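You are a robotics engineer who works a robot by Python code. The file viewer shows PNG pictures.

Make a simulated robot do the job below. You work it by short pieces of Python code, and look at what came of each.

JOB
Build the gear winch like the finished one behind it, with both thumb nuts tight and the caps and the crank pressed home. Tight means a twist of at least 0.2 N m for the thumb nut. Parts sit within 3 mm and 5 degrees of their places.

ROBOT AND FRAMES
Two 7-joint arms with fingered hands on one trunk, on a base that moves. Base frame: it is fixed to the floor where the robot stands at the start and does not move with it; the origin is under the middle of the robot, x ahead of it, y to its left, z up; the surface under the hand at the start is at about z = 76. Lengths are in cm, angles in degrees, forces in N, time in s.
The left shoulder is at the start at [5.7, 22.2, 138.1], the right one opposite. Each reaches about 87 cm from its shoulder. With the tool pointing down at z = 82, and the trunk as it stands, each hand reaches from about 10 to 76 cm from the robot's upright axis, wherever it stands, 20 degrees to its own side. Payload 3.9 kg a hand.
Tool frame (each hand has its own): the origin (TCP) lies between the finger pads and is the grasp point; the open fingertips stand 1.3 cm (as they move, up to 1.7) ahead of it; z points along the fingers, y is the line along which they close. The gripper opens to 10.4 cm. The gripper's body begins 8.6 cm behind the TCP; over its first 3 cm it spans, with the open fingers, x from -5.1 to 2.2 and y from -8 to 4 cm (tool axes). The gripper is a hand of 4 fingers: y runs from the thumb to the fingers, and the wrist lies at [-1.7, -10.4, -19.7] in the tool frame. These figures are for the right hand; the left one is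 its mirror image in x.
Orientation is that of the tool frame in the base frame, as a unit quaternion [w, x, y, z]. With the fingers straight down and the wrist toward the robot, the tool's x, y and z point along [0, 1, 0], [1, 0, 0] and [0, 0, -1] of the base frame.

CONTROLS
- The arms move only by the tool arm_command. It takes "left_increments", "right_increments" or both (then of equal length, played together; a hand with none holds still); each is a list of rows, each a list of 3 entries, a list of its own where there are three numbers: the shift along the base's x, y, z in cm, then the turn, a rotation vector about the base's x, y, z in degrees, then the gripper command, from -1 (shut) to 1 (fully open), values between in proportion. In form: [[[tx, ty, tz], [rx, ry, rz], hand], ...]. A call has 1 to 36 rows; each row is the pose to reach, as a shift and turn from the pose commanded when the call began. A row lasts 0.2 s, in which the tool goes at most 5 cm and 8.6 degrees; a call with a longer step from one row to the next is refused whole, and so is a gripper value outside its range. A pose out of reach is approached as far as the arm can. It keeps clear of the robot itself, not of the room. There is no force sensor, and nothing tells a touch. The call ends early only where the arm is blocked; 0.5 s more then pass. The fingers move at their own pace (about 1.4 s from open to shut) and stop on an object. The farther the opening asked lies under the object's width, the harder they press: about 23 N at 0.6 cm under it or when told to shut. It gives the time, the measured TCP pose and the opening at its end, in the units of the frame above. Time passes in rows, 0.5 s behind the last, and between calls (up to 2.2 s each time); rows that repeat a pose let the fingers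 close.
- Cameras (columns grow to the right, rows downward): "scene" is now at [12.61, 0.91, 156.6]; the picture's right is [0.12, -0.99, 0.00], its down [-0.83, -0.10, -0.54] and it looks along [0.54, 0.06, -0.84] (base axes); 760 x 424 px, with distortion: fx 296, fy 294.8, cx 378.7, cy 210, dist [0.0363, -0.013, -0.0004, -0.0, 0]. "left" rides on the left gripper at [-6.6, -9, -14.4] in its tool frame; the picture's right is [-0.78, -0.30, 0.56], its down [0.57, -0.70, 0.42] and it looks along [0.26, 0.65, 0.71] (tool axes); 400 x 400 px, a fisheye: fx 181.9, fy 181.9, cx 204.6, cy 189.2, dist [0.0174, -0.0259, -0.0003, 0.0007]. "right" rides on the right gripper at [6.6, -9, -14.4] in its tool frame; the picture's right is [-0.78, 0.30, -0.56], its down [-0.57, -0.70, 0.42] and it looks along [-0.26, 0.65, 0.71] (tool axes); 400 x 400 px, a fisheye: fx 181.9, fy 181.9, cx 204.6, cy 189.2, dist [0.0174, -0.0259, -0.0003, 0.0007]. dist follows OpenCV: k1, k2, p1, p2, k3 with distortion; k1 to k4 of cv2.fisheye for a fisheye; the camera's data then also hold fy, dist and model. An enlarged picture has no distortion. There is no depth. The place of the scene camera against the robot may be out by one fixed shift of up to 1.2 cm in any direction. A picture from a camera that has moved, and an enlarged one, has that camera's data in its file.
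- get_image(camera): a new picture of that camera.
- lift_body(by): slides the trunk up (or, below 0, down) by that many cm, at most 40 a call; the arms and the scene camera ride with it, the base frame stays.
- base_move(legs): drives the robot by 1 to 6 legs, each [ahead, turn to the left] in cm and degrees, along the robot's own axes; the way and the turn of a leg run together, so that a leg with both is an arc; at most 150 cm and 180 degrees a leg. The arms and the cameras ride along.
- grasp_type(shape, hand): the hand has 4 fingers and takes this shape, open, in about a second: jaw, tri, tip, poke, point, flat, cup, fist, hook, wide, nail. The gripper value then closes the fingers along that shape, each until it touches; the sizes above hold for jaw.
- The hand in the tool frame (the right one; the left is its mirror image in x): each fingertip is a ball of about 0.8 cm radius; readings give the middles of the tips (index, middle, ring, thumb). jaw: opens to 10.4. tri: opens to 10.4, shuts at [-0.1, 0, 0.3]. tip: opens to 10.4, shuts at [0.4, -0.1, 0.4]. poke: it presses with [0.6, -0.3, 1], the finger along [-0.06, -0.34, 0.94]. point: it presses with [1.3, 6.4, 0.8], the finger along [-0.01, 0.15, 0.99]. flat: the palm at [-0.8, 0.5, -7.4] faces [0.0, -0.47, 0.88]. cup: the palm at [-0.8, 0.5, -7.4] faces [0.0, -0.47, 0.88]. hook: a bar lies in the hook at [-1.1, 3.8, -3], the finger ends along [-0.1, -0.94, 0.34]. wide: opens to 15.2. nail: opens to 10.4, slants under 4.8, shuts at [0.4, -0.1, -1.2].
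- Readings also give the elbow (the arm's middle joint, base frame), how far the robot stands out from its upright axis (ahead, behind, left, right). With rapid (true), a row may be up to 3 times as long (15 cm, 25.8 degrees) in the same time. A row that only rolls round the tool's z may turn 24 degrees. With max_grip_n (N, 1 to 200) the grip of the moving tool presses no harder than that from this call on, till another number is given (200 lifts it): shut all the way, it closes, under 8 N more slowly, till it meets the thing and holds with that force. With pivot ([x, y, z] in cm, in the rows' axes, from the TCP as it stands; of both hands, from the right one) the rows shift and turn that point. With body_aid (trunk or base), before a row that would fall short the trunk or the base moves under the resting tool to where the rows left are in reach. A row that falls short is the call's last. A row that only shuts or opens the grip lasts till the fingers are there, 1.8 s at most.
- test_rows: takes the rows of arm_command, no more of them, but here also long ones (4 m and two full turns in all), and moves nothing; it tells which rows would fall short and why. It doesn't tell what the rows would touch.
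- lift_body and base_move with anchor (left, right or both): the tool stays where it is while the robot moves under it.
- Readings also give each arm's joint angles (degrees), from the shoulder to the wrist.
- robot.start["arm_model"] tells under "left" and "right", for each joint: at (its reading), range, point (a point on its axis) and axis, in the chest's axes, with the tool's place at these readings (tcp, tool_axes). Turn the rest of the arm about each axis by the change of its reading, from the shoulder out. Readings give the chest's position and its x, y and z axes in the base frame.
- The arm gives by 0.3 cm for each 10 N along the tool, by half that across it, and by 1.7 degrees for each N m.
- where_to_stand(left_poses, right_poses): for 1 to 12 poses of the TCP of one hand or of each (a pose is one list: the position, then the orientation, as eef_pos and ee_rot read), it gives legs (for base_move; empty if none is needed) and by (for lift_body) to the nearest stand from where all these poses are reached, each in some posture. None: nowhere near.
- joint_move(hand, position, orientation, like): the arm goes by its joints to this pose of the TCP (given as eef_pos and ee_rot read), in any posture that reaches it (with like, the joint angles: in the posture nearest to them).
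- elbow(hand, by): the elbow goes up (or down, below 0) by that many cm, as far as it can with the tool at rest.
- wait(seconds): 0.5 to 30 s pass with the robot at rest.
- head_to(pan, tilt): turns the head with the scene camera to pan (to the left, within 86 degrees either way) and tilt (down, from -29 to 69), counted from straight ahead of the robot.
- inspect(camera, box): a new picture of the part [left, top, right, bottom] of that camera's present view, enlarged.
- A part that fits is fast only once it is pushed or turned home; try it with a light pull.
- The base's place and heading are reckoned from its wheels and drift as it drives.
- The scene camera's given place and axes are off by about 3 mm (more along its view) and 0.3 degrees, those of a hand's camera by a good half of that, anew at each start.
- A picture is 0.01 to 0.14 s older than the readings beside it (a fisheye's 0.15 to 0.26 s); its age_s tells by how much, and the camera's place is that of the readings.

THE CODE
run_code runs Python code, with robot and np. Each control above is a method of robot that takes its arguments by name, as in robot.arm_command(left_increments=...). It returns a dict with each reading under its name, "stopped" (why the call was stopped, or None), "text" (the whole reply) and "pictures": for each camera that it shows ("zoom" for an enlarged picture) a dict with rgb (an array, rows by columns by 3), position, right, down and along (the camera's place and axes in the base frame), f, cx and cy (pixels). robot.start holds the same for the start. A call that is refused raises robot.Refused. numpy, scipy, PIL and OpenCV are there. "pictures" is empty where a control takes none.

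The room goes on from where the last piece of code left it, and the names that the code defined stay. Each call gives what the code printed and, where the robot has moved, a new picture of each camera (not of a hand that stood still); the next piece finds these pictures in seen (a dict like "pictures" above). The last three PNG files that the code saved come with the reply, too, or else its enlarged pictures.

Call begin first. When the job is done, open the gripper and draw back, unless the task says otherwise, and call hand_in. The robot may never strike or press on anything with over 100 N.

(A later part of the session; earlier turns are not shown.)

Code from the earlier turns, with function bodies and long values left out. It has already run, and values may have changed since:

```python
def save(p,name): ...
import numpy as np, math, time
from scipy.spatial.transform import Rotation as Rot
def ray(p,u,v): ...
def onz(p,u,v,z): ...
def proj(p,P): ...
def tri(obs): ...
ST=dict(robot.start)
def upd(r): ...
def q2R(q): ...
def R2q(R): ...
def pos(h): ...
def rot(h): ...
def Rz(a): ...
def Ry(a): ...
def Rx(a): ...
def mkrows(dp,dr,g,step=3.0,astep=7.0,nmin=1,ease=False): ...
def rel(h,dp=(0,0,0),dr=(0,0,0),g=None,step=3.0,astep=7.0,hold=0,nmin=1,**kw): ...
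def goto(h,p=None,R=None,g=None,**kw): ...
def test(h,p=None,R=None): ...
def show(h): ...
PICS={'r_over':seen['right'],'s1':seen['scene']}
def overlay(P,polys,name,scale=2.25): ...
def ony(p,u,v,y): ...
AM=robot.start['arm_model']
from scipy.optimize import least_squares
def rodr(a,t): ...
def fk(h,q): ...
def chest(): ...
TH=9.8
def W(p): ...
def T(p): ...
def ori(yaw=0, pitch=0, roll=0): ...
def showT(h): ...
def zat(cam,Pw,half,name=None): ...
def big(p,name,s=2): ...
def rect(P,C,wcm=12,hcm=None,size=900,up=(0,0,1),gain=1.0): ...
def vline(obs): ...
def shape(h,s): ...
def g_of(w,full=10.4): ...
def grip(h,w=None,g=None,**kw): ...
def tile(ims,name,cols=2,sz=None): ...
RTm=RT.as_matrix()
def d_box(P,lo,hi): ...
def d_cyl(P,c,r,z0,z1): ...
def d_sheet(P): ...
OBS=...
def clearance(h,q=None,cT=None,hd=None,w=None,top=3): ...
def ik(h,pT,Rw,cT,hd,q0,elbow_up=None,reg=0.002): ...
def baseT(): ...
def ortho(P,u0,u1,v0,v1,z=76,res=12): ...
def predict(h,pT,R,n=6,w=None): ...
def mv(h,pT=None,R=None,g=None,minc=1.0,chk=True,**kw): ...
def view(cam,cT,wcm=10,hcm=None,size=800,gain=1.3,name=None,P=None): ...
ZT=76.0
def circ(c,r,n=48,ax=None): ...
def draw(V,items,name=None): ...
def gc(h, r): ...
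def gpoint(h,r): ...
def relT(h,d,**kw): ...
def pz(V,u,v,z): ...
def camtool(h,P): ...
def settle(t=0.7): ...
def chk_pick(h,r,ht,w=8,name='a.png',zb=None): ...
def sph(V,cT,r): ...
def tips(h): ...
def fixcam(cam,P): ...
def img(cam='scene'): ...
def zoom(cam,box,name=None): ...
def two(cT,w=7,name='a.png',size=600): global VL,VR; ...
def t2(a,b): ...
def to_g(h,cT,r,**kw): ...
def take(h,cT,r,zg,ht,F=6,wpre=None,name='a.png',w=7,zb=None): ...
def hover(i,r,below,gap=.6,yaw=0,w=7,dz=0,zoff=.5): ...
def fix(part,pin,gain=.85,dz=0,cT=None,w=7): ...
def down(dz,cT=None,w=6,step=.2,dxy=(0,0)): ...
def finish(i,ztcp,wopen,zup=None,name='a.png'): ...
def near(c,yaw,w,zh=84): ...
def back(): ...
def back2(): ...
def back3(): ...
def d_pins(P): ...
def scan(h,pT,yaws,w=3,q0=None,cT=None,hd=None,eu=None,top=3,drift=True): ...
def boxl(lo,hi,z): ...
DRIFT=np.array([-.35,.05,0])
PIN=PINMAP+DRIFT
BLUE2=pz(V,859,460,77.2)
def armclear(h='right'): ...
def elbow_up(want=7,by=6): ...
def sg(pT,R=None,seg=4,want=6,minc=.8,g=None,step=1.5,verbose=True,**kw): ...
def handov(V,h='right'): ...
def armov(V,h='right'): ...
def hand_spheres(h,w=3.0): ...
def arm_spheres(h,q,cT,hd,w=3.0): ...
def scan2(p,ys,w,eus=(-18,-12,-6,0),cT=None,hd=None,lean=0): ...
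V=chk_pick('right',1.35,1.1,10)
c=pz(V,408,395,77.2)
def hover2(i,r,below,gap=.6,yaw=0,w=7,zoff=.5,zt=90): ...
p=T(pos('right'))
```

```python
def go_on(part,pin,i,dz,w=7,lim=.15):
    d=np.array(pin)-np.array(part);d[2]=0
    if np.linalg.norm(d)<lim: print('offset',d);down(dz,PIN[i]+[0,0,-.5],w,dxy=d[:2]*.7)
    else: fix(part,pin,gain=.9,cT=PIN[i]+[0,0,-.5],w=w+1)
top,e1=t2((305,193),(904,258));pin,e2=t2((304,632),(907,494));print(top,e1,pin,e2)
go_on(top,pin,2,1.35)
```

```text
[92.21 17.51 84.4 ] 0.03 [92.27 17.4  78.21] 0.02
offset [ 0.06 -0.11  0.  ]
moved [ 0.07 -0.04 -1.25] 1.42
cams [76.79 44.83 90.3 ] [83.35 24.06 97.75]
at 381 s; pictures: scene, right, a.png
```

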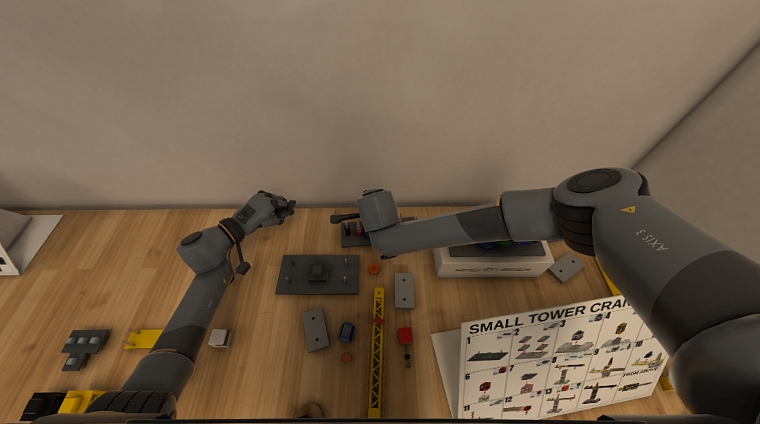

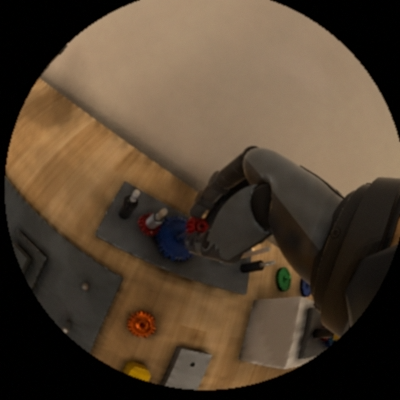

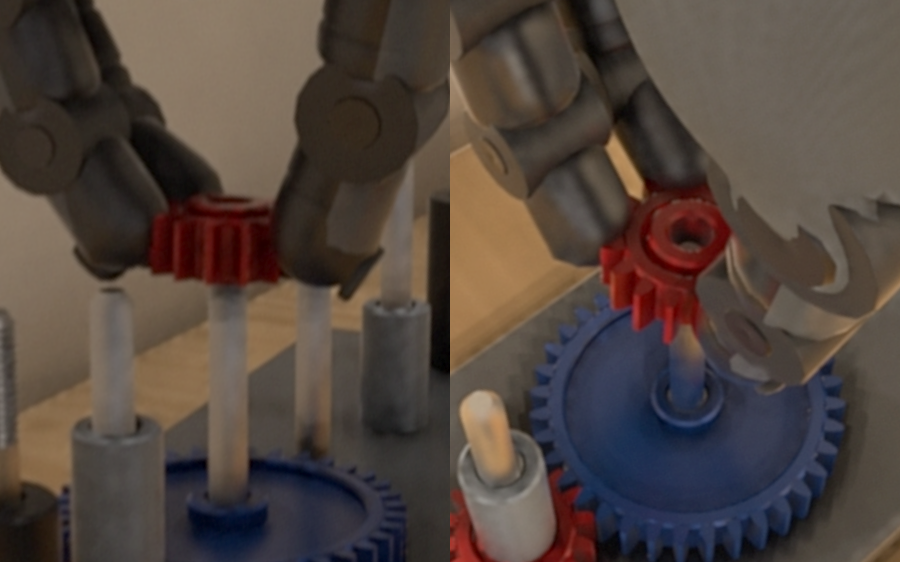

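```python
finish(2,80.3,3.4,zup=91)
WH2=pz(PICS['s9'],528.5,229.5,77.2);print(WH2)
print('white');scan2([98.8,-33.9,77.25],[-70,-60,-45,-20,0,30],2.2,(-12,))
print('lean');scan2([98.8,-33.9,77.25],[-70,-60],2.2,(-12,),lean=6)
```

```text
pred ((6.8, 'back', 'hand5'), 0.0)
[92.08 17.78 80.13] [(6.8, 'back', 'hand5'), (9.7, 'sheet', 'fore'), (11.2, 'model', 'fore')]
[ 98.25 -33.64  77.2 ]
white
  -70 ez 118.8 err 0.07 [  60.   29. -143.   30.   96.  -34.  113.] [(-0.4, 'model', 'wrist'), (-0.3, 'back', 'hand19'), (3.7, 'ped', 'wrist'), (10.6, 'sheet', 'elbow')]
  -60 ez 120.0 err 0.0 [  58.   39. -124.   40.   66.  -32.  115.] [(-1.9, 'model', 'wrist'), (0.9, 'back', 'hand5'), (3.7, 'ped', 'wrist'), (8.9, 'sheet', 'fore')]
  -45 ez 120.0 err 0.0 [  53.   46. -113.   44.   48.  -25.  109.] [(-2.0, 'model', 'wrist'), (0.4, 'back', 'hand5'), (3.6, 'ped', 'wrist'), (6.6, 'sheet', 'fore')]
  -20 ez 119.5 err 0.01 [  50.   48. -116.   38.   33.   -2.  105.] [(0.0, 'back', 'hand5'), (4.1, 'model', 'wrist'), (4.7, 'sheet', 'fore'), (5.6, 'ped', 'wrist')]
  0 ez 117.8 err 0.13 [ 47.  41. -72.  22. 119. -22. -34.] [(0.3, 'back', 'hand5'), (3.0, 'model', 'hand19'), (5.2, 'ped', 'hand18'), (7.0, 'sheet', 'elbow')]
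  30 ez 117.3 err 3.47 [  50.   41. -145.   20.   58.   41.   67.] [(1.4, 'back', 'hand9'), (4.3, 'model', 'hand19'), (4.3, 'sheet', 'fore'), (5.8, 'ped', 'hand14')]
lean
  -70 ez 120.0 err 0.0 [  57.   40. -123.   42.   61.  -36.  131.] [(-2.8, 'model', 'wrist'), (1.2, 'back', 'hand19'), (3.1, 'ped', 'wrist'), (8.4, 'sheet', 'fore')]
  -60 ez 120.0 err 0.0 [  54.   45. -116.   45.   45.  -32.  130.] [(-3.4, 'model', 'wrist'), (1.3, 'back', 'hand5'), (2.9, 'ped', 'wrist'), (6.6, 'sheet', 'fore')]
at 388 s; pictures: scene, right, a.png
```

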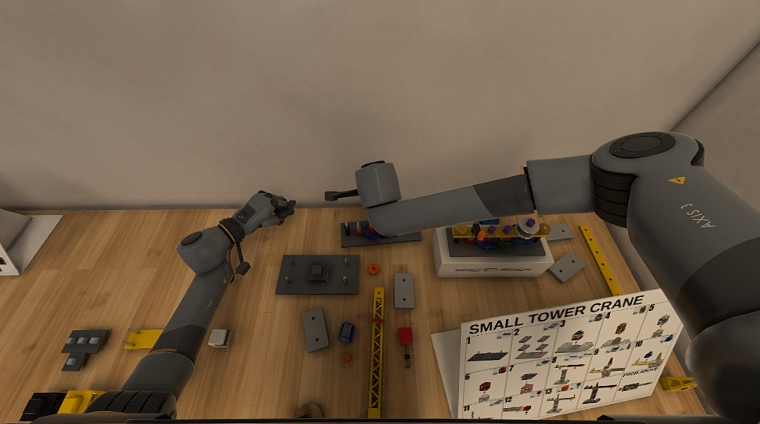

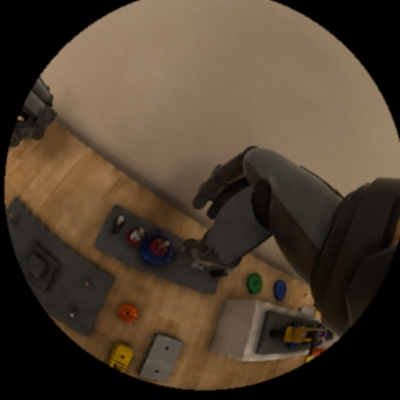

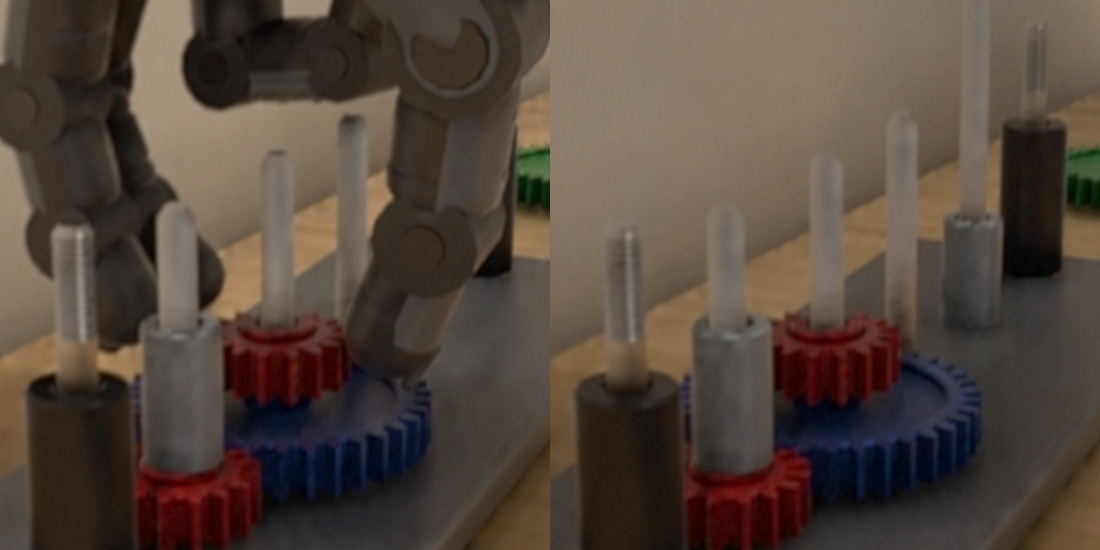

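```python
sg([93,10,100],ori(-15),seg=6,step=3,g=g_of(2.3),verbose=False);sg([96,-12,101],ori(-50),seg=6,step=3);settle()
A=view('right',[103.5,-53.3,100],20,20,450,gain=1.0)
sg([90,-36,98],ori(-10),seg=6,step=3);settle();showT('right')
B=view('right',[103.5,-53.3,90],20,20,450,gain=1.0);C=view('scene',[103.5,-53.3,125],20,20,450,gain=1.0)
tile([draw(X,[(np.linspace([103.5,-53.3,70],[103.5,-53.3,140],5),(255,0,0))]) for X in(A,B,C)],'a.png',3)
V=view('right',[98.2,-33.6,77],20,16,700,name='b.png')
```

```text
arm-sheet [18.1, 18.9, 19.6, 20.0] [(3.0, 'back', 'hand5'), (12.5, 'model', 'hand2'), (15.9, 'ped', 'hand2')]
arm-sheet [18.1, 15.8, 13.5, 11.6, 10.2] [(8.6, 'back', 'hand5'), (10.2, 'sheet', 'wrist'), (10.6, 'rwall', 'elbow')]
right T [ 90.12 -36.05  97.83] ypr [-10.29  -0.08  -0.24] open 2.31 J [57.6, 96.5, -96.5, 99.7, 50.5, -18.5, 62.2] elbowT [ 50.1  -34.47 136.87] chestT [ 34.99  15.8  132.08]
at 399 s; pictures: scene, right, a.png, b.png
```

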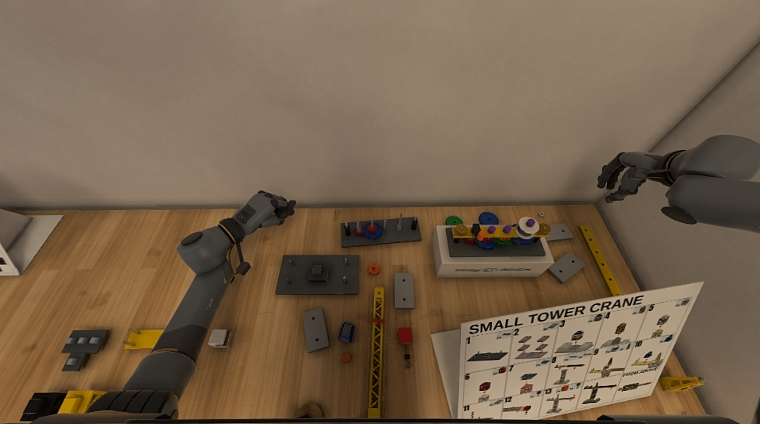

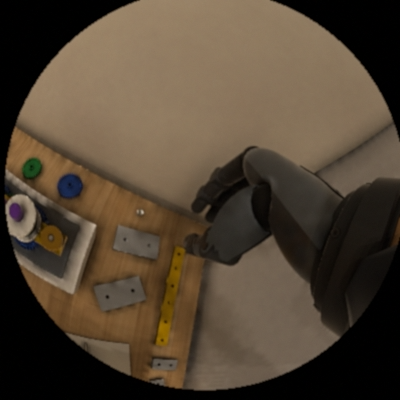

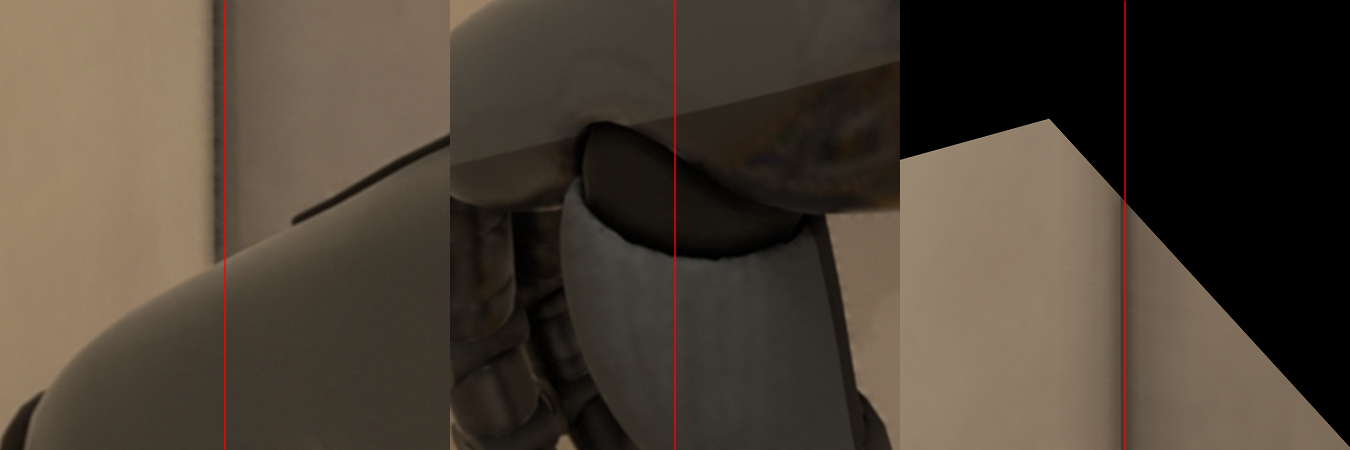

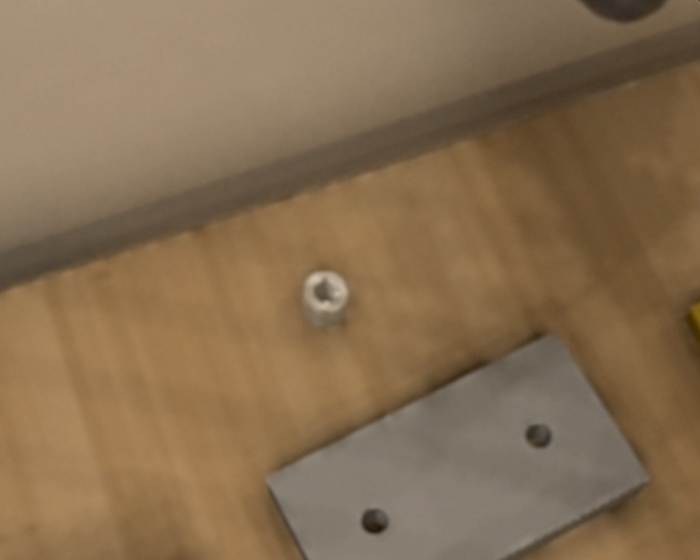

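```python
OBS['back']=lambda P:104.15-P[:,0]
WH2=pz(V,325,291,77.2);print(WH2,[pz(V,*p,77.1) for p in[(268,482),(552,334),(648,478)]],pz(V,350,180,76))
scan2([WH2[0]-.16,WH2[1]+.15,77.2],[-25,-15,-5],2.2,(-15,-12,-9))
print('trunk lower');scan2([WH2[0]-.16,WH2[1]+.15,77.2],[-15,-5],2.2,(-10,-6),cT=T(ST['chest position'])-DRIFT-[0,0,4])
```

```text
[ 98.01 -32.79  77.2 ] [array([ 93.29, -29.51,  77.1 ]), array([ 94.64, -38.33,  77.1 ]), array([ 89.94, -39.07,  77.1 ])] [101.78 -34.92  76.  ]
  -25 ez 117.1 err 0.0 [ 38.  50. -77.  48.  34. -21.  76.] [(-1.7, 'model', 'wrist'), (1.2, 'back', 'hand5'), (1.7, 'sheet', 'fore'), (3.5, 'ped', 'wrist')]
  -25 ez 120.1 err 0.0 [  48.   51. -106.   47.   30.  -12.  103.] [(1.2, 'back', 'hand5'), (1.5, 'model', 'wrist'), (4.0, 'sheet', 'fore'), (4.5, 'ped', 'hand16')]
  -25 ez 121.5 err 0.03 [  56.   49. -128.   41.    4.   -3.  147.] [(1.3, 'back', 'hand5'), (3.6, 'model', 'hand21'), (4.5, 'ped', 'hand16'), (6.0, 'sheet', 'fore')]
  -15 ez 117.1 err 0.0 [ 37.  50. -74.  47.  46. -15.  55.] [(-1.0, 'model', 'wrist'), (1.2, 'back', 'hand5'), (1.8, 'sheet', 'fore'), (4.3, 'ped', 'wrist')]
  -15 ez 119.6 err 0.01 [  48.   51. -107.   42.   23.   -2.  103.] [(1.2, 'back', 'hand5'), (2.7, 'model', 'hand19'), (3.4, 'sheet', 'fore'), (4.9, 'ped', 'hand18')]
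  -15 ez 119.7 err 0.05 [  48.   51. -107.   42.   23.   -2.  104.] [(1.2, 'back', 'hand5'), (2.7, 'model', 'hand19'), (3.5, 'sheet', 'fore'), (4.9, 'ped', 'hand13')]
  -5 ez 117.1 err 0.0 [ 37.  49. -67.  45.  72. -15.  16.] [(1.0, 'model', 'wrist'), (1.3, 'back', 'hand5'), (3.0, 'sheet', 'fore'), (4.5, 'ped', 'hand18')]
  -5 ez 120.1 err 0.0 [ 48.  51. -99.  46.  81.  -4.  31.] [(0.3, 'model', 'wrist'), (1.3, 'back', 'hand5'), (4.5, 'ped', 'hand18'), (5.5, 'sheet', 'fore')]
  -5 ez 122.4 err 0.02 [  63.   42. -145.   45.  105.   12.   46.] [(0.7, 'model', 'wrist'), (1.3, 'back', 'hand5'), (4.5, 'ped', 'hand18'), (8.6, 'sheet', 'fore')]
trunk lower
  -15 ez 118.1 err 0.0 [ 45.  60. -90.  59.  39. -14.  75.] [(0.8, 'model', 'wrist'), (1.2, 'back', 'hand5'), (2.0, 'sheet', 'fore'), (4.4, 'ped', 'wrist')]
  -15 ez 120.4 err 0.03 [  55.   59. -116.   52.    6.   -2.  125.] [(1.2, 'back', 'hand5'), (2.7, 'model', 'hand19'), (3.9, 'sheet', 'fore'), (4.9, 'ped', 'hand13')]
  -5 ez 118.1 err 0.0 [ 45.  60. -87.  59.  61. -11.  43.] [(0.5, 'model', 'wrist'), (1.3, 'back', 'hand5'), (2.7, 'sheet', 'fore'), (4.5, 'ped', 'hand18')]
  -5 ez 119.7 err 0.04 [  52.   60. -107.   56.   42.   -1.   75.] [(1.3, 'back', 'hand5'), (1.7, 'model', 'hand19'), (3.3, 'sheet', 'fore'), (4.6, 'ped', 'hand18')]
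at 399 s; pictures: none, as the robot has not moved
```

```python
def iks(h,p,R,eu,q0,cT=None,hd=None):
    cT=T(ST['chest position'])-DRIFT if cT is None else np.array(cT,float);hd=ST['robot x, y, heading'][2]-TH if hd is None else hd
    C=Rz(hd).as_matrix();Rt=RTm.T@R.as_matrix()
    def f(q):
        pp,RR,pts,ax=fk(h,q)
        return np.concatenate([C@pp+cT-(np.array(p)-DRIFT),.5*Rot.from_matrix(C@RR@Rt.T).as_rotvec(degrees=True),[.05*(pts[3][2]+cT[2]-eu)]])
    lo,hi=np.array(AM[h]['range']).T;s=least_squares(f,np.clip(np.array(q0,float),lo+3,hi-3),bounds=(lo+2,hi-2),max_nfev=80)
    return s.x,float(np.linalg.norm(f(s.x)[:6])),cT[2]+fk(h,s.x)[2][3][2],cT,hd
def scan3(p,ys,w,eus,q0,h='right',**kw):
    for y in ys:
        for eu in eus:
            q,e,ez,cT,hd=iks(h,p,ori(y),eu,q0,**kw);print(' ',y,'ez',round(ez,1),'err',round(e,2),np.round(q),clearance(h,q,cT,hd,w,4))
QF=[56,40,-104,65,-137,61,-46]
print('blue flipped');scan3([96.1,-16.8,77.2],[-55,-65,-72],6.2,(116,122),QF)
print('green flipped');scan3([95.1,-6.4,77.2],[-65],5.6,(116,122),QF)
print('white flipped');scan3([97.9,-32.6,77.2],[-60,-45,-30,-15],2.2,(117,122),[50,45,-110,45,-130,25,-70])
print('white other');scan3([97.9,-32.6,77.2],[0,10,20],2.2,(117,122),[45,50,-80,45,100,-20,-20])
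print('white other2');scan3([97.9,-32.6,77.2],[0,10,20],2.2,(117,122),[45,50,-80,45,-70,20,160])
```

```text
blue flipped
  -55 ez 116.0 err 0.0 [  40.   40.  -57.   55. -157.   61.  -86.] [(0.9, 'model', 'hand17'), (2.0, 'ped', 'hand13'), (2.6, 'back', 'hand5'), (5.1, 'sheet', 'elbow')]
  -55 ez 122.0 err 0.0 [  60.   41.  -97.   51. -131.   52.  -72.] [(0.9, 'model', 'hand17'), (2.0, 'ped', 'hand13'), (2.6, 'back', 'hand5'), (12.8, 'sheet', 'elbow')]
  -65 ez 116.0 err 0.0 [  43.   36.  -57.   50. -156.   67.  -79.] [(1.7, 'model', 'hand17'), (2.3, 'ped', 'hand11'), (3.3, 'back', 'hand5'), (5.4, 'sheet', 'elbow')]
  -65 ez 122.0 err 0.0 [  62.   36. -103.   45. -122.   55.  -67.] [(1.7, 'model', 'hand17'), (2.3, 'ped', 'hand11'), (3.3, 'back', 'hand5'), (13.8, 'sheet', 'elbow')]
  -72 ez 116.0 err 0.0 [  44.   33.  -57.   46. -155.   70.  -75.] [(2.2, 'back', 'hand19'), (2.2, 'ped', 'hand11'), (2.3, 'model', 'hand17'), (5.8, 'sheet', 'elbow')]
  -72 ez 122.0 err 0.0 [  65.   32. -110.   40. -112.   56.  -64.] [(2.2, 'back', 'hand19'), (2.2, 'ped', 'hand11'), (2.3, 'model', 'hand17'), (14.7, 'sheet', 'elbow')]
green flipped
  -65 ez 116.0 err 0.0 [  48.   28.  -66.   51. -154.   74.  -69.] [(1.3, 'ped', 'hand11'), (2.0, 'model', 'hand17'), (4.4, 'back', 'hand5'), (6.4, 'sheet', 'elbow')]
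  -65 ez 122.0 err 0.0 [  67.   25. -108.   45. -118.   61.  -58.] [(1.3, 'ped', 'hand11'), (2.0, 'model', 'hand17'), (4.4, 'back', 'hand5'), (15.5, 'sheet', 'elbow')]
white flipped
  -60 ez 117.0 err 0.0 [  43.   39.  -45.   26. -151.   43. -107.] [(2.0, 'back', 'hand5'), (3.2, 'model', 'hand21'), (3.9, 'ped', 'hand16'), (5.7, 'sheet', 'elbow')]
  -60 ez 120.4 err 0.01 [  62.   35. -145.   21.  -61.   28. -102.] [(2.1, 'back', 'hand5'), (3.2, 'model', 'hand21'), (3.9, 'ped', 'hand16'), (12.8, 'sheet', 'elbow')]
  -45 ez 117.0 err 0.0 [  39.   44.  -48.   31. -141.   34. -122.] [(1.5, 'back', 'hand5'), (2.5, 'model', 'hand21'), (3.9, 'ped', 'hand16'), (4.9, 'sheet', 'elbow')]
  -45 ez 122.0 err 0.0 [  63.   40. -144.   28.  -61.   15. -115.] [(1.5, 'back', 'hand5'), (2.5, 'model', 'hand21'), (3.9, 'ped', 'hand16'), (12.5, 'sheet', 'fore')]
  -30 ez 117.0 err 0.0 [  38.   46.  -53.   29. -119.   23. -150.] [(1.2, 'back', 'hand5'), (3.1, 'model', 'hand21'), (3.8, 'sheet', 'fore'), (4.3, 'ped', 'hand16')]
  -30 ez 122.0 err 0.0 [  60.   45. -140.   34.  -27.    3. -167.] [(1.2, 'back', 'hand5'), (3.1, 'model', 'hand21'), (4.3, 'ped', 'hand16'), (9.0, 'sheet', 'fore')]
  -15 ez 122.1 err 0.16 [  65.   37. -145.   31. -162.   -7.  -35.] [(1.2, 'back', 'hand5'), (2.6, 'model', 'hand19'), (4.8, 'ped', 'hand18'), (13.1, 'sheet', 'fore')]
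  -15 ez 122.1 err 0.15 [  65.   37. -145.   31. -162.   -6.  -35.] [(1.3, 'back', 'hand5'), (2.6, 'model', 'hand19'), (4.8, 'ped', 'hand18'), (13.2, 'sheet', 'fore')]
white other
  0 ez 117.0 err 0.0 [ 38.  47. -62.  42.  86. -18.  -7.] [(1.3, 'back', 'hand6'), (1.6, 'model', 'hand19'), (3.8, 'sheet', 'elbow'), (4.6, 'ped', 'hand18')]
  0 ez 120.5 err 0.01 [  54.   45. -101.   33.  148.  -14.  -36.] [(1.4, 'back', 'hand5'), (1.6, 'model', 'hand19'), (4.6, 'ped', 'hand18'), (9.5, 'sheet', 'fore')]
  10 ez 116.6 err 0.05 [ 42.  37. -35.  20.  94. -33. -50.] [(1.0, 'back', 'hand9'), (2.1, 'model', 'hand19'), (4.9, 'sheet', 'elbow'), (5.2, 'ped', 'hand18')]
  10 ez 117.3 err 0.09 [ 44.  38. -50.  19. 109. -31. -52.] [(1.0, 'back', 'hand9'), (2.1, 'model', 'hand19'), (5.2, 'ped', 'hand18'), (6.0, 'sheet', 'elbow')]
  20 ez 116.8 err 1.18 [ 41.  37. -26.  21.  91. -40. -63.] [(1.3, 'back', 'hand9'), (2.7, 'model', 'hand19'), (4.8, 'sheet', 'elbow'), (5.5, 'ped', 'hand14')]
  20 ez 116.8 err 1.18 [ 41.  37. -27.  20.  92. -39. -63.] [(1.3, 'back', 'hand9'), (2.7, 'model', 'hand19'), (4.9, 'sheet', 'elbow'), (5.5, 'ped', 'hand14')]
white other2
  0 ez 117.0 err 0.0 [  44.   46. -103.   26.   12.   17.  100.] [(1.3, 'back', 'hand6'), (1.6, 'model', 'hand19'), (2.4, 'sheet', 'fore'), (4.6, 'ped', 'hand18')]
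  0 ez 121.4 err 0.01 [  60.   42. -145.   41.   88.   16.   58.] [(1.4, 'back', 'hand5'), (1.6, 'model', 'hand19'), (4.6, 'ped', 'hand18'), (7.2, 'sheet', 'fore')]
  10 ez 116.7 err 0.14 [  50.   39. -145.   21.   63.   29.   80.] [(1.0, 'back', 'hand9'), (2.0, 'model', 'hand19'), (4.2, 'sheet', 'fore'), (5.2, 'ped', 'hand18')]
  10 ez 117.5 err 0.17 [  51.   40. -145.   24.   65.   28.   77.] [(1.1, 'back', 'hand9'), (2.0, 'model', 'hand19'), (4.6, 'sheet', 'fore'), (5.2, 'ped', 'hand18')]
  20 ez 116.9 err 1.29 [  50.   40. -145.   20.   60.   35.   74.] [(1.4, 'back', 'hand9'), (2.6, 'model', 'hand19'), (4.1, 'sheet', 'fore'), (5.4, 'ped', 'hand14')]
  20 ez 117.0 err 1.29 [  50.   40. -145.   21.   61.   35.   73.] [(1.4, 'back', 'hand9'), (2.6, 'model', 'hand19'), (4.1, 'sheet', 'fore'), (5.4, 'ped', 'hand14')]
at 399 s; pictures: none, as the robot has not moved
```

```python
print('pin4');scan3([92.4,14.1,82],[0,-15],2,(118,124),QF)
print('pin5');scan3([92.8,9.9,88],[0,-15],2,(120,126),QF)
print('orange');scan3([80.7,17,77.2],[0,-30],3,(120,126),QF)
print('bridge');scan3([84,-44.4,77.2],[-90],3,(120,126,130),QF)
cT=T(ST['chest position'])-DRIFT;hd=ST['robot x, y, heading'][2]-TH
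for p,R in[([80,-12,112],ori(-20,30)),([82,-5,112],ori(-20,40)),([78,-10,115],ori(-10,35))]:
    qa,e,ez,_,_=iks('right',p,R,128,ST['right_joint angles']);qb,e2,ez2,_,_=iks('right',p,R,128,qa+[0,0,0,0,-180,-2*qa[5],-180])
    path=[qa+(qb-qa)*s for s in np.linspace(0,1,11)]
    print(p,np.round(qa),round(e,2),np.round(qb),round(e2,2),min(clearance('right',q,cT,hd,2,1)[0] for q in path),np.round([np.linalg.norm(Rz(hd).apply(fk('right',q)[0])+cT+DRIFT-p) for q in path]))
```

```text
pin4
  0 ez 118.0 err 0.0 [  54.   29.  -76.   74. -154.   55. -105.] [(6.8, 'back', 'hand6'), (9.2, 'sheet', 'elbow'), (9.4, 'ped', 'hand11'), (11.8, 'model', 'hand17')]
  0 ez 124.0 err 0.0 [  70.   27.  -98.   72. -143.   48.  -89.] [(6.8, 'back', 'hand6'), (9.4, 'ped', 'hand11'), (11.8, 'model', 'hand17'), (17.1, 'sheet', 'elbow')]
  -15 ez 118.0 err 0.0 [  56.   25.  -77.   71. -156.   65.  -91.] [(6.7, 'back', 'hand5'), (9.2, 'ped', 'hand10'), (9.7, 'sheet', 'elbow'), (13.1, 'model', 'hand16')]
  -15 ez 124.0 err 0.0 [  71.   22. -100.   68. -140.   57.  -77.] [(6.7, 'back', 'hand5'), (9.2, 'ped', 'hand10'), (13.1, 'model', 'hand16'), (17.7, 'sheet', 'elbow')]
pin5
  0 ez 120.0 err 0.0 [  52.   40.  -69.   87. -150.   59. -111.] [(6.4, 'back', 'hand6'), (8.9, 'ped', 'hand2'), (10.2, 'model', 'hand11'), (10.4, 'sheet', 'elbow')]
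  0 ez 126.0 err 0.0 [  68.   41.  -89.   85. -142.   53.  -98.] [(6.4, 'back', 'hand6'), (8.9, 'ped', 'hand2'), (10.2, 'model', 'hand11'), (18.0, 'sheet', 'elbow')]
  -15 ez 120.0 err 0.0 [  54.   36.  -71.   85. -153.   70.  -96.] [(6.3, 'back', 'hand5'), (8.6, 'ped', 'hand1'), (10.0, 'model', 'hand11'), (10.8, 'sheet', 'elbow')]
  -15 ez 126.0 err 0.0 [  70.   37.  -90.   83. -142.   63.  -84.] [(6.3, 'back', 'hand5'), (8.6, 'ped', 'hand1'), (10.0, 'model', 'hand11'), (18.5, 'sheet', 'elbow')]
orange
  0 ez 120.0 err 0.0 [  63.   23. -102.   84. -158.   61.  -73.] [(10.5, 'sheet', 'fore'), (11.4, 'ped', 'hand9'), (13.6, 'stand', 'hand11'), (14.1, 'model', 'hand9')]
  0 ez 126.0 err 0.0 [  80.   12. -122.   81. -145.   53.  -54.] [(11.4, 'ped', 'hand9'), (13.0, 'sheet', 'hand21'), (13.6, 'stand', 'hand11'), (14.1, 'model', 'hand9')]
  -30 ez 120.0 err 0.0 [  66.   12. -104.   72. -143.   74.  -52.] [(10.3, 'ped', 'hand9'), (12.0, 'sheet', 'fore'), (13.1, 'model', 'hand9'), (13.2, 'stand', 'hand10')]
  -30 ez 126.0 err 0.0 [  83.    0. -128.   69. -119.   61.  -40.] [(10.3, 'ped', 'hand9'), (13.1, 'model', 'hand9'), (13.2, 'stand', 'hand10'), (16.3, 'sheet', 'fore')]
bridge
  -90 ez 120.0 err 0.0 [  35.   59.  -65.   42. -132.   54.  -78.] [(3.8, 'sheet', 'fore'), (4.0, 'rwall', 'hand6'), (6.6, 'model', 'hand21'), (8.8, 'ped', 'hand19')]
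  -90 ez 124.7 err 0.0 [  63.   51. -145.   40.  -72.   33.  -72.] [(4.0, 'rwall', 'hand6'), (6.6, 'model', 'hand21'), (8.8, 'ped', 'hand19'), (9.1, 'sheet', 'fore')]
  -90 ez 124.8 err 0.02 [  63.   51. -145.   40.  -72.   33.  -72.] [(4.0, 'rwall', 'hand6'), (6.6, 'model', 'hand21'), (8.8, 'ped', 'hand19'), (9.1, 'sheet', 'fore')]
[80, -12, 112] [  96.   96. -145.  142.  -22.  -74.  134.] 5.09 [ 131.   69. -145.  142. -153.   78.  -45.] 3.51 (0.2, 'sheet', 'hand9') [ 5.  8. 15. 20. 23. 25. 24. 21. 16.  9.  3.]
[82, -5, 112] [ 14.  64. -57. 142. -35. -92.  94.] 0.15 [ 123.   48. -134.  142. -151.   98.  -30.] 0.24 (1.2, 'sheet', 'hand9') [ 0. 13. 25. 35. 41. 44. 42. 37. 27. 14.  0.]
[78, -10, 115] [  92.  110. -145.  142.  -46.  -59.  136.] 6.62 [ 137.   35. -145.  142. -143.   84.  -20.] 7.59 (-1.0, 'sheet', 'hand10') [ 6.  9. 16. 22. 25. 26. 25. 21. 16. 10.  6.]
at 399 s; pictures: none, as the robot has not moved
```

```python
res=[]
q_now=np.array(ST['right_joint angles'])
for p in([80,-25,108],[76,-22,112],[82,-20,108],[84,-15,106],[80,10,100],[78,0,112]):
  for y in(-10,15,35,55):
    for pit in(0,15,30):
      R=ori(y,pit);qa,e,ez,_,_=iks('right',p,R,134,q_now)
      if e>.1 or abs(qa[5])>22: continue
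      qb,e2,ez2,_,_=iks('right',p,R,134,qa+[0,0,0,0,-180,-2*qa[5],-180])
      if e2>.1 or qb[4]>-60 or qb[5]<0: continue
      path=[qa+(qb-qa)*s for s in np.linspace(0,1,11)]
      res.append((min(clearance('right',q,cT,hd,2,1)[0] for q in path),p,y,pit,np.round(qa),np.round(qb),round(max(np.linalg.norm(Rz(hd).apply(fk('right',q)[0])+cT+DRIFT-p) for q in path),1)))
res.sort(key=lambda r:-r[0][0])
for r in res[:8]:print(r)
```

```text
((12.5, 'rwall', 'elbow'), [78, 0, 112], 35, 15, array([-17., 123.,  -9., 142., -16., -11., 116.]), array([ -64.,  113.,   54.,  131., -102.,   18., -156.]), np.float64(9.8))
((6.6, 'sheet', 'hand19'), [80, 10, 100], 55, 15, array([  71.,   76., -110.,  124.,  -25.,  -12.,  101.]), array([  69.,   75.,  -92.,  118., -119.,   12., -160.]), np.float64(10.1))
((3.1, 'sheet', 'hand19'), [84, -15, 106], 15, 30, array([-34.,  94.,  -2., 120., -64., -13., 146.]), array([ -36.,   92.,   16.,  126., -162.,   13., -111.]), np.float64(6.9))
((2.6, 'sheet', 'fore'), [80, 10, 100], 55, 30, array([ 18.,  70., -59., 119., -40.,  -0.,  92.]), array([  46.,   78.,  -71.,  124., -162.,    4., -126.]), np.float64(8.7))
at 399 s; pictures: none, as the robot has not moved
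```

```python
rng=np.random.default_rng(0);res=[]
cT2=cT+[0,0,10]
for k in range(260):
    p=np.array([rng.uniform(72,88),rng.uniform(-30,5),rng.uniform(108,122)]);y=rng.uniform(-20,35);pit=rng.uniform(-5,35);R=ori(y,pit);eu=rng.uniform(132,146)
    qa,e,ez,_,_=iks('right',p,R,eu,q_now,cT=cT2)
    if e>.1 or abs(qa[5])>25 or qa[4]<18 or qa[6]<15: continue
    qb,e2,ez2,_,_=iks('right',p,R,ez,qa+[0,0,0,0,-180,-2*qa[5],-180],cT=cT2)
    if e2>.1 or qb[4]>-60 or qb[5]<5 or qb[4]<-158 or qb[6]<-160: continue
    path=[qa+(qb-qa)*s for s in np.linspace(0,1,11)]
    res.append((min(clearance('right',q,cT2,hd,2,1)[0] for q in path),np.round(p),round(y),round(pit),round(ez),np.round(qa),np.round(qb),round(max(np.linalg.norm(Rz(hd).apply(fk('right',q)[0])+cT2+DRIFT-p) for q in path),1)))
res.sort(key=lambda r:-r[0][0])
for r in res[:8]:print(r)
```

```text
at 399 s; pictures: none, as the robot has not moved
```

```python
res=[]
for pa,ya,pita in[([86,-34,108],-10,0),([84,-30,110],0,0),([84,-30,110],-10,15),([82,-25,112],5,10)]:
  qa,e,ez,_,_=iks('right',pa,ori(ya,pita),146,q_now,cT=cT2)
  print(pa,np.round(qa),round(e,2),ez,clearance('right',qa,cT2,hd,2,2))
  if e>.1: continue
  for pb in([86,-30,108],[84,-25,110],[88,-20,108]):
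    for yb in(-10,-30,-50):
      qb,e2,ez2,_,_=iks('right',pb,ori(yb),142,qa+[0,0,0,0,-180,-2*qa[5],-180],cT=cT2)
      if e2>.1 or qb[4]>-60 or qb[5]<5: continue
      path=[qa+(qb-qa)*s for s in np.linspace(0,1,13)];tp=np.array([Rz(hd).apply(fk('right',q)[0])+cT2+DRIFT for q in path])
      res.append((min(clearance('right',q,cT2,hd,2,1)[0] for q in path),pa,ya,pita,pb,yb,np.round(qb),round(float(np.max(np.linalg.norm(tp-np.linspace(pa,pb,13),axis=1))),1),round(float(tp[:,2].min()),1)))
res.sort(key=lambda r:-r[0][0])
for r in res[:8]:print(r)
```

```text
[86, -34, 108] [ 15. 101. -53. 109.  45. -23.  64.] 0.0 146.00000000047993 [(9.7, 'rwall', 'elbow'), (13.1, 'back', 'hand5')]
[84, -30, 110] [-18. 100. -15. 116.  53. -25.  48.] 0.0 146.00000000001384 [(9.6, 'rwall', 'elbow'), (15.2, 'back', 'hand6')]
[84, -30, 110] [-32. 100. -13. 113. -15. -21. 116.] 0.0 146.00000000000887 [(9.6, 'rwall', 'elbow'), (14.2, 'sheet', 'wrist')]
[82, -25, 112] [  98.  116. -145.  118.  -24.   -8.  115.] 0.0 150.18382698177442 [(10.6, 'rwall', 'elbow'), (15.9, 'sheet', 'hand12')]
((10.6, 'rwall', 'elbow'), [82, -25, 112], 5, 10, [88, -20, 108], -30, array([  39.,   86.,  -56.,  108., -133.,   59., -102.]), 8.4, 107.9)
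((10.6, 'rwall', 'elbow'), [82, -25, 112], 5, 10, [88, -20, 108], -50, array([  51.,   82.,  -66.,  106., -134.,   73.,  -82.]), 7.3, 107.5)
((10.3, 'rwall', 'elbow'), [82, -25, 112], 5, 10, [88, -20, 108], -10, array([  29.,   89.,  -48.,  105., -124.,   43., -129.]), 9.4, 108.0)
((10.2, 'rwall', 'elbow'), [82, -25, 112], 5, 10, [84, -25, 110], -50, array([  22.,   90.,  -36.,  112., -133.,   72.,  -90.]), 10.0, 109.1)
((10.1, 'rwall', 'elbow'), [82, -25, 112], 5, 10, [86, -30, 108], -50, array([  25.,   90.,  -42.,  102., -132.,   63.,  -96.]), 9.2, 107.8)
((9.6, 'rwall', 'elbow'), [84, -30, 110], -10, 15, [84, -25, 110], -10, array([ -64.,  123.,   32.,  102., -108.,   21., -126.]), 9.3, 110.0)
((9.6, 'rwall', 'elbow'), [82, -25, 112], 5, 10, [84, -25, 110], -30, array([   4.,   91.,  -19.,  111., -130.,   56., -112.]), 11.8, 109.6)
((9.5, 'rwall', 'elbow'), [82, -25, 112], 5, 10, [86, -30, 108], -30, array([  10.,   91.,  -28.,  101., -126.,   48., -119.]), 10.8, 108.0)
at 399 s; pictures: none, as the robot has not moved
```

```python
sg([86,-30,101],ori(-5),seg=6);r=upd(robot.lift_body(by=10));settle();showT('right');showT('left')
def jplan(pb,Rb,eu,like):
    qa=np.array(ST['right_joint angles']);qb,e2,ez2,cT,hd=iks('right',pb,Rb,eu,like)
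    path=[qa+(qb-qa)*s for s in np.linspace(0,1,15)];tp=np.array([Rz(hd).apply(fk('right',q)[0])+cT+DRIFT for q in path])
    print(np.round(qa),'->',np.round(qb),round(e2,2),min(clearance('right',q,cT,hd,2,1)[0] for q in path),'dev',round(float(np.max(np.linalg.norm(tp-np.linspace(tp[0],tp[-1],15),axis=1))),1),'zmin',round(float(tp[:,2].min()),1))
    return qb
qb=jplan([86,-24,110],ori(-40),144,[51,82,-66,106,-134,73,-82])
```

```text
arm-sheet [10.3, 10.8] [(9.6, 'model', 'hand2'), (10.5, 'rwall', 'elbow'), (10.8, 'sheet', 'wrist')]
right T [ 85.95 -29.94 110.95] ypr [-5.02  0.17  0.16] open 2.31 J [63.6, 106.7, -101.6, 116.9, 41.9, -21.2, 67.1] elbowT [ 46.08 -34.64 149.59] chestT [ 35.08  15.73 141.95]
left T [93.56 39.16 96.38] ypr [-39.95  45.26   0.14] open 0.0 J [2.8, 18.1, 0.3, 60.3, -57.9, 49.6, 62.9] elbowT [ 46.48  46.68 114.48] chestT [ 35.08  15.73 141.95]
[  64.  107. -102.  117.   42.  -21.   67.] -> [  36.   93.  -51.  110. -130.   62.  -97.] 0.0 (8.3, 'back', 'hand1') dev 20.1 zmin 109.6
at 404 s; pictures: scene, right, left
```

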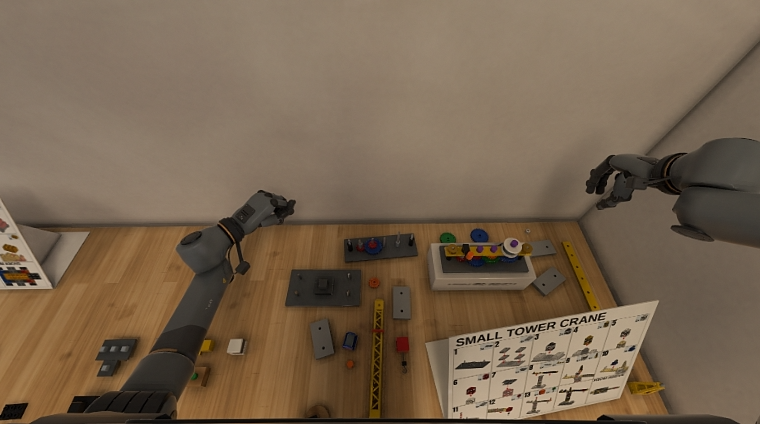

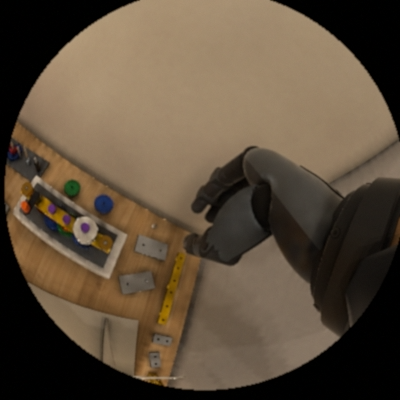

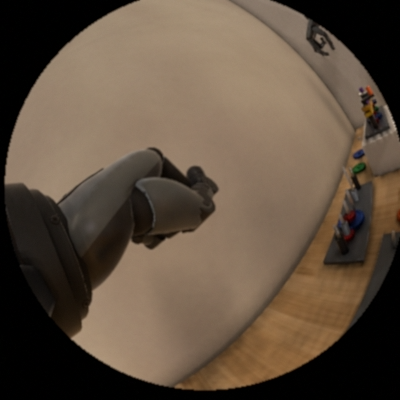

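```python
for pb,yb,pit,eu in[([84,-28,111],-5,0,149),([84,-28,111],-15,10,149),([84,-28,111],-15,20,149),([84,-28,111],-5,15,150),([86,-28,111],-20,20,149),([84,-28,111],10,10,149)]:
    print(pb,yb,pit);qb=jplan(pb,ori(yb,pit),eu,[64,107,-102,117,-120,25,-113])
```

```text
[84, -28, 111] -5 0
[  64.  107. -102.  117.   42.  -21.   67.] -> [  16.  107.  -44.  103.  -95.   24. -156.] 0.0 (7.3, 'back', 'hand1') dev 16.2 zmin 111.0
[84, -28, 111] -15 10
[  64.  107. -102.  117.   42.  -21.   67.] -> [ -13.  106.  -13.  112. -135.   29. -109.] 0.0 (9.0, 'back', 'hand1') dev 16.3 zmin 111.0
[84, -28, 111] -15 20
[  64.  107. -102.  117.   42.  -21.   67.] -> [ -31.  100.    5.  119. -162.   33.  -90.] 0.03 (9.7, 'rwall', 'elbow') dev 18.1 zmin 109.8
[84, -28, 111] -5 15
[  64.  107. -102.  117.   42.  -21.   67.] -> [ 113.  112. -145.  115. -157.   17.  -99.] 0.0 (9.3, 'back', 'hand1') dev 15.6 zmin 111.0
[86, -28, 111] -20 20
[  64.  107. -102.  117.   42.  -21.   67.] -> [  10.  104.  -35.  119. -162.   40.  -83.] 0.02 (10.0, 'back', 'hand1') dev 17.3 zmin 109.5
[84, -28, 111] 10 10
[  64.  107. -102.  117.   42.  -21.   67.] -> [  59.  110.  -97.  107.  -94.    3. -170.] 2.59 (8.3, 'back', 'hand0') dev 14.6 zmin 110.6
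at 404 s; pictures: none, as the robot has not moved
```

```python
r=upd(robot.base_move(legs=[[-10,0]]));showT('right')
pb=[75,-28,112];Rb=ori(-15,10)
qb=jplan(pb,Rb,149,[64,107,-102,117,-120,25,-113])
try:
    r=upd(robot.joint_move(hand='right',position=[float(x) for x in W(pb)],orientation=R2q(Rb),like=[float(x) for x in qb]));print(r['text'][:200])
except robot.Refused as e: print('refused',e)
showT('right');print(clearance('right'))
```

```text
right T [ 76.01 -29.92 111.01] ypr [-4.86  0.17  0.15] open 2.32 J [63.7, 106.8, -101.6, 116.9, 42.0, -21.2, 67.0] elbowT [ 36.14 -34.54 149.62] chestT [ 25.31  15.8  141.84]
[  64.  107. -102.  117.   42.  -21.   67.] -> [ -13.  107.  -11.  111. -131.   29. -112.] 0.0 (10.3, 'rwall', 'elbow') dev 16.4 zmin 111.0
clock: 409.3
left_eef_pos: [75.54, 52.94, 96.49]
left_ee_rot: [0.333, 0.8, 0.461, 0.193]
left_opening: 0.0
left_shape: fist
left_fingertips: [[-0.67, -1.43, -4.61], [1.1, -0.66, -5.62], [3.08, -1.02, 
right T [ 74.95 -28.07 111.92] ypr [-15.01   9.82   0.04] open 2.32 J [-8.7, 105.9, -14.6, 110.9, -130.5, 29.3, -113.9] elbowT [ 33.95 -34.66 148.96] chestT [ 25.3   15.83 141.8 ]
[(10.3, 'rwall', 'elbow'), (10.5, 'sheet', 'hand2'), (19.1, 'model', 'hand0')]
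at 409 s; pictures: scene, right, left
```

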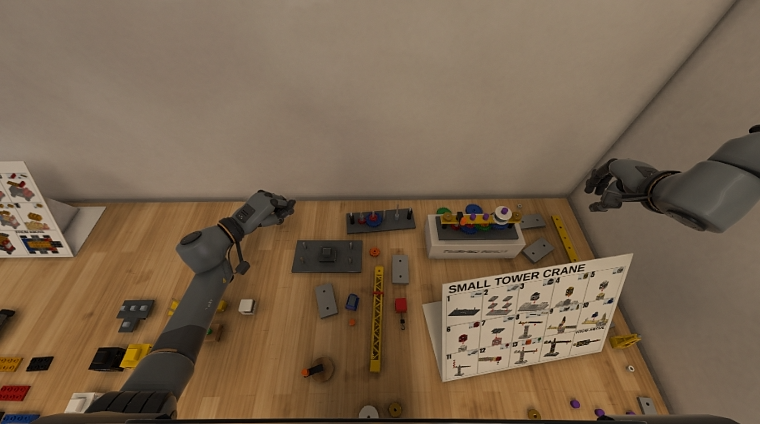

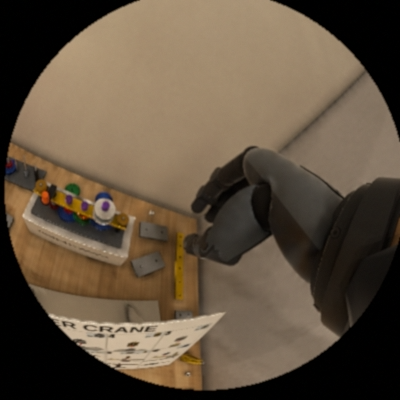

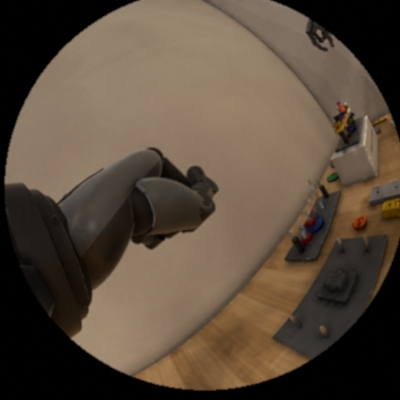

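```python
relT('left',[-2,0,0])
r=upd(robot.base_move(legs=[[12,0]]));print(baseT());showT('right');showT('left')
sg([92,-32,108],ori(-45),seg=6,step=3);showT('right')
r=upd(robot.lift_body(by=-10));settle();showT('right');showT('left');print(clearance('right'))
V=view('right',[93,-27,78],34,28,900,gain=1.2)
draw(V,[(boxl([79.1,-27.3],[89.8,.7],84.6)+DRIFT,(255,0,0)),(circ(WH2,.62),(0,255,0)),(circ(BLUE2,2.85),(0,255,0))],'a.png')
```

```text
[36.58 15.57 -0.5 ]
right T [ 86.88 -28.25 111.82] ypr [-15.26   9.58   0.13] open 2.32 J [-8.6, 105.9, -14.6, 110.9, -130.4, 29.4, -113.9] elbowT [ 45.75 -34.7  148.62] chestT [ 37.01  15.86 141.82]
left T [93.31 39.11 96.31] ypr [-39.75  45.04  -0.09] open 0.0 J [-1.2, 18.1, 0.4, 64.8, -58.3, 49.3, 63.6] elbowT [ 46.31  47.22 114.15] chestT [ 37.01  15.86 141.82]
arm-sheet [24.2, 25.3, 25.9] [(8.0, 'back', 'hand5'), (10.5, 'rwall', 'elbow'), (17.2, 'model', 'hand2')]
right T [ 91.54 -31.81 108.18] ypr [-45.13   0.15  -0.21] open 2.32 J [15.9, 77.6, -22.9, 92.4, -135.5, 64.9, -114.1] elbowT [ 50.7  -34.57 136.01] chestT [ 36.61  15.69 141.92]
right T [ 91.66 -31.77  98.29] ypr [-44.88   0.2   -0.11] open 2.32 J [15.5, 77.2, -22.2, 92.6, -135.9, 65.2, -114.3] elbowT [ 50.67 -34.29 125.49] chestT [ 36.75  15.72 131.93]
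left T [93.13 39.08 86.48] ypr [-39.99  45.17   0.22] open 0.0 J [-1.2, 18.0, 0.4, 64.8, -58.4, 49.3, 63.6] elbowT [ 46.42  47.01 104.07] chestT [ 36.75  15.72 131.93]
[(7.9, 'back', 'hand5'), (9.4, 'model', 'hand2'), (10.6, 'rwall', 'elbow')]
at 417 s; pictures: scene, right, left, a.png
```

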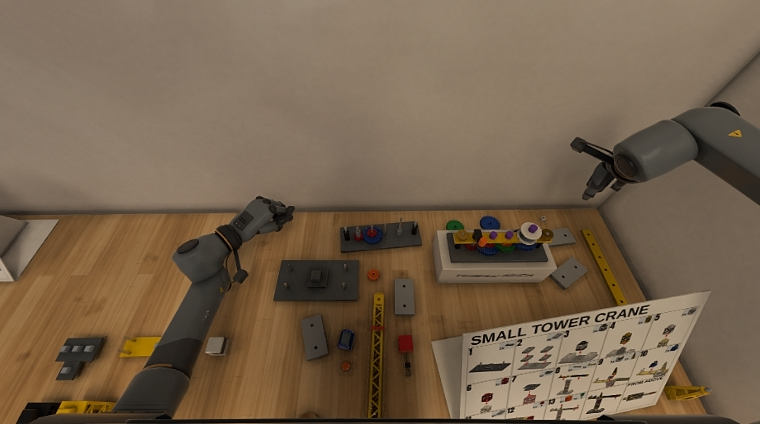

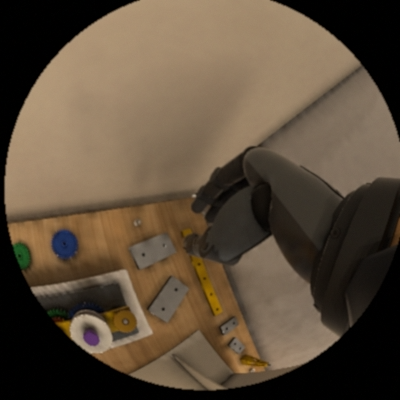

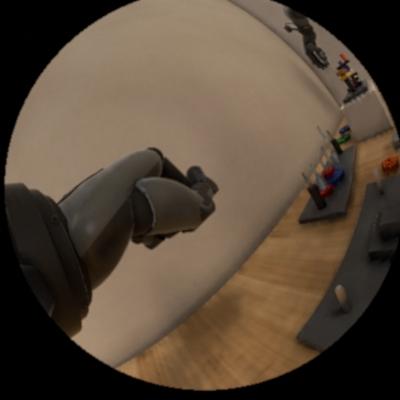

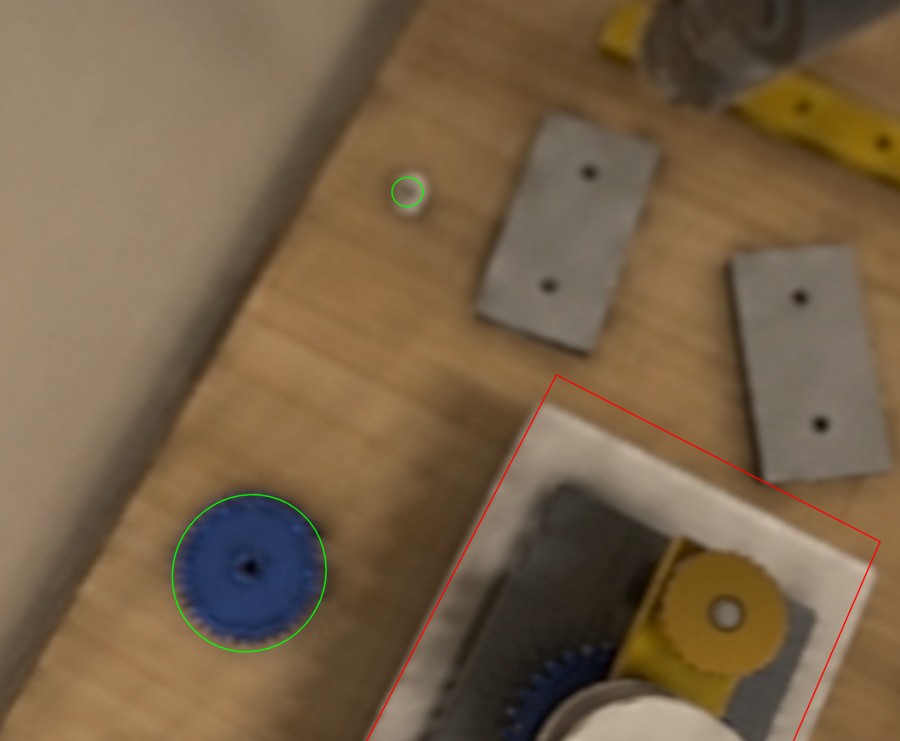

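```python
WH2=pz(V,410,190,77.2);print(WH2)
sg([WH2[0]-.3,WH2[1],90],ori(-55),seg=4,want=7);sg([WH2[0],WH2[1]+.2,79.8],seg=3,want=6,step=1);settle();showT('right')
V=chk_pick('right',.6,1.2,7)
```

```text
[ 97.93 -32.91  77.2 ]
arm-sheet [13.3, 11.1, 9.3] [(2.2, 'back', 'hand5'), (8.7, 'ped', 'hand2'), (9.3, 'sheet', 'elbow')]
arm-sheet [7.8, 7.0, 6.1, 5.3] [(2.0, 'back', 'hand5'), (4.9, 'model', 'hand21'), (5.1, 'ped', 'hand13')]
right T [ 97.75 -32.79  79.76] ypr [-54.77  -0.36   0.03] open 2.32 J [33.8, 49.0, -41.3, 47.7, -150.4, 49.3, -108.4] elbowT [ 60.7 -25.6 116.8] chestT [ 36.79  15.66 131.78]
gpoint [ 97.72 -33.01  79.41] px [399.5  376.98]
at 425 s; pictures: scene, right, a.png
```

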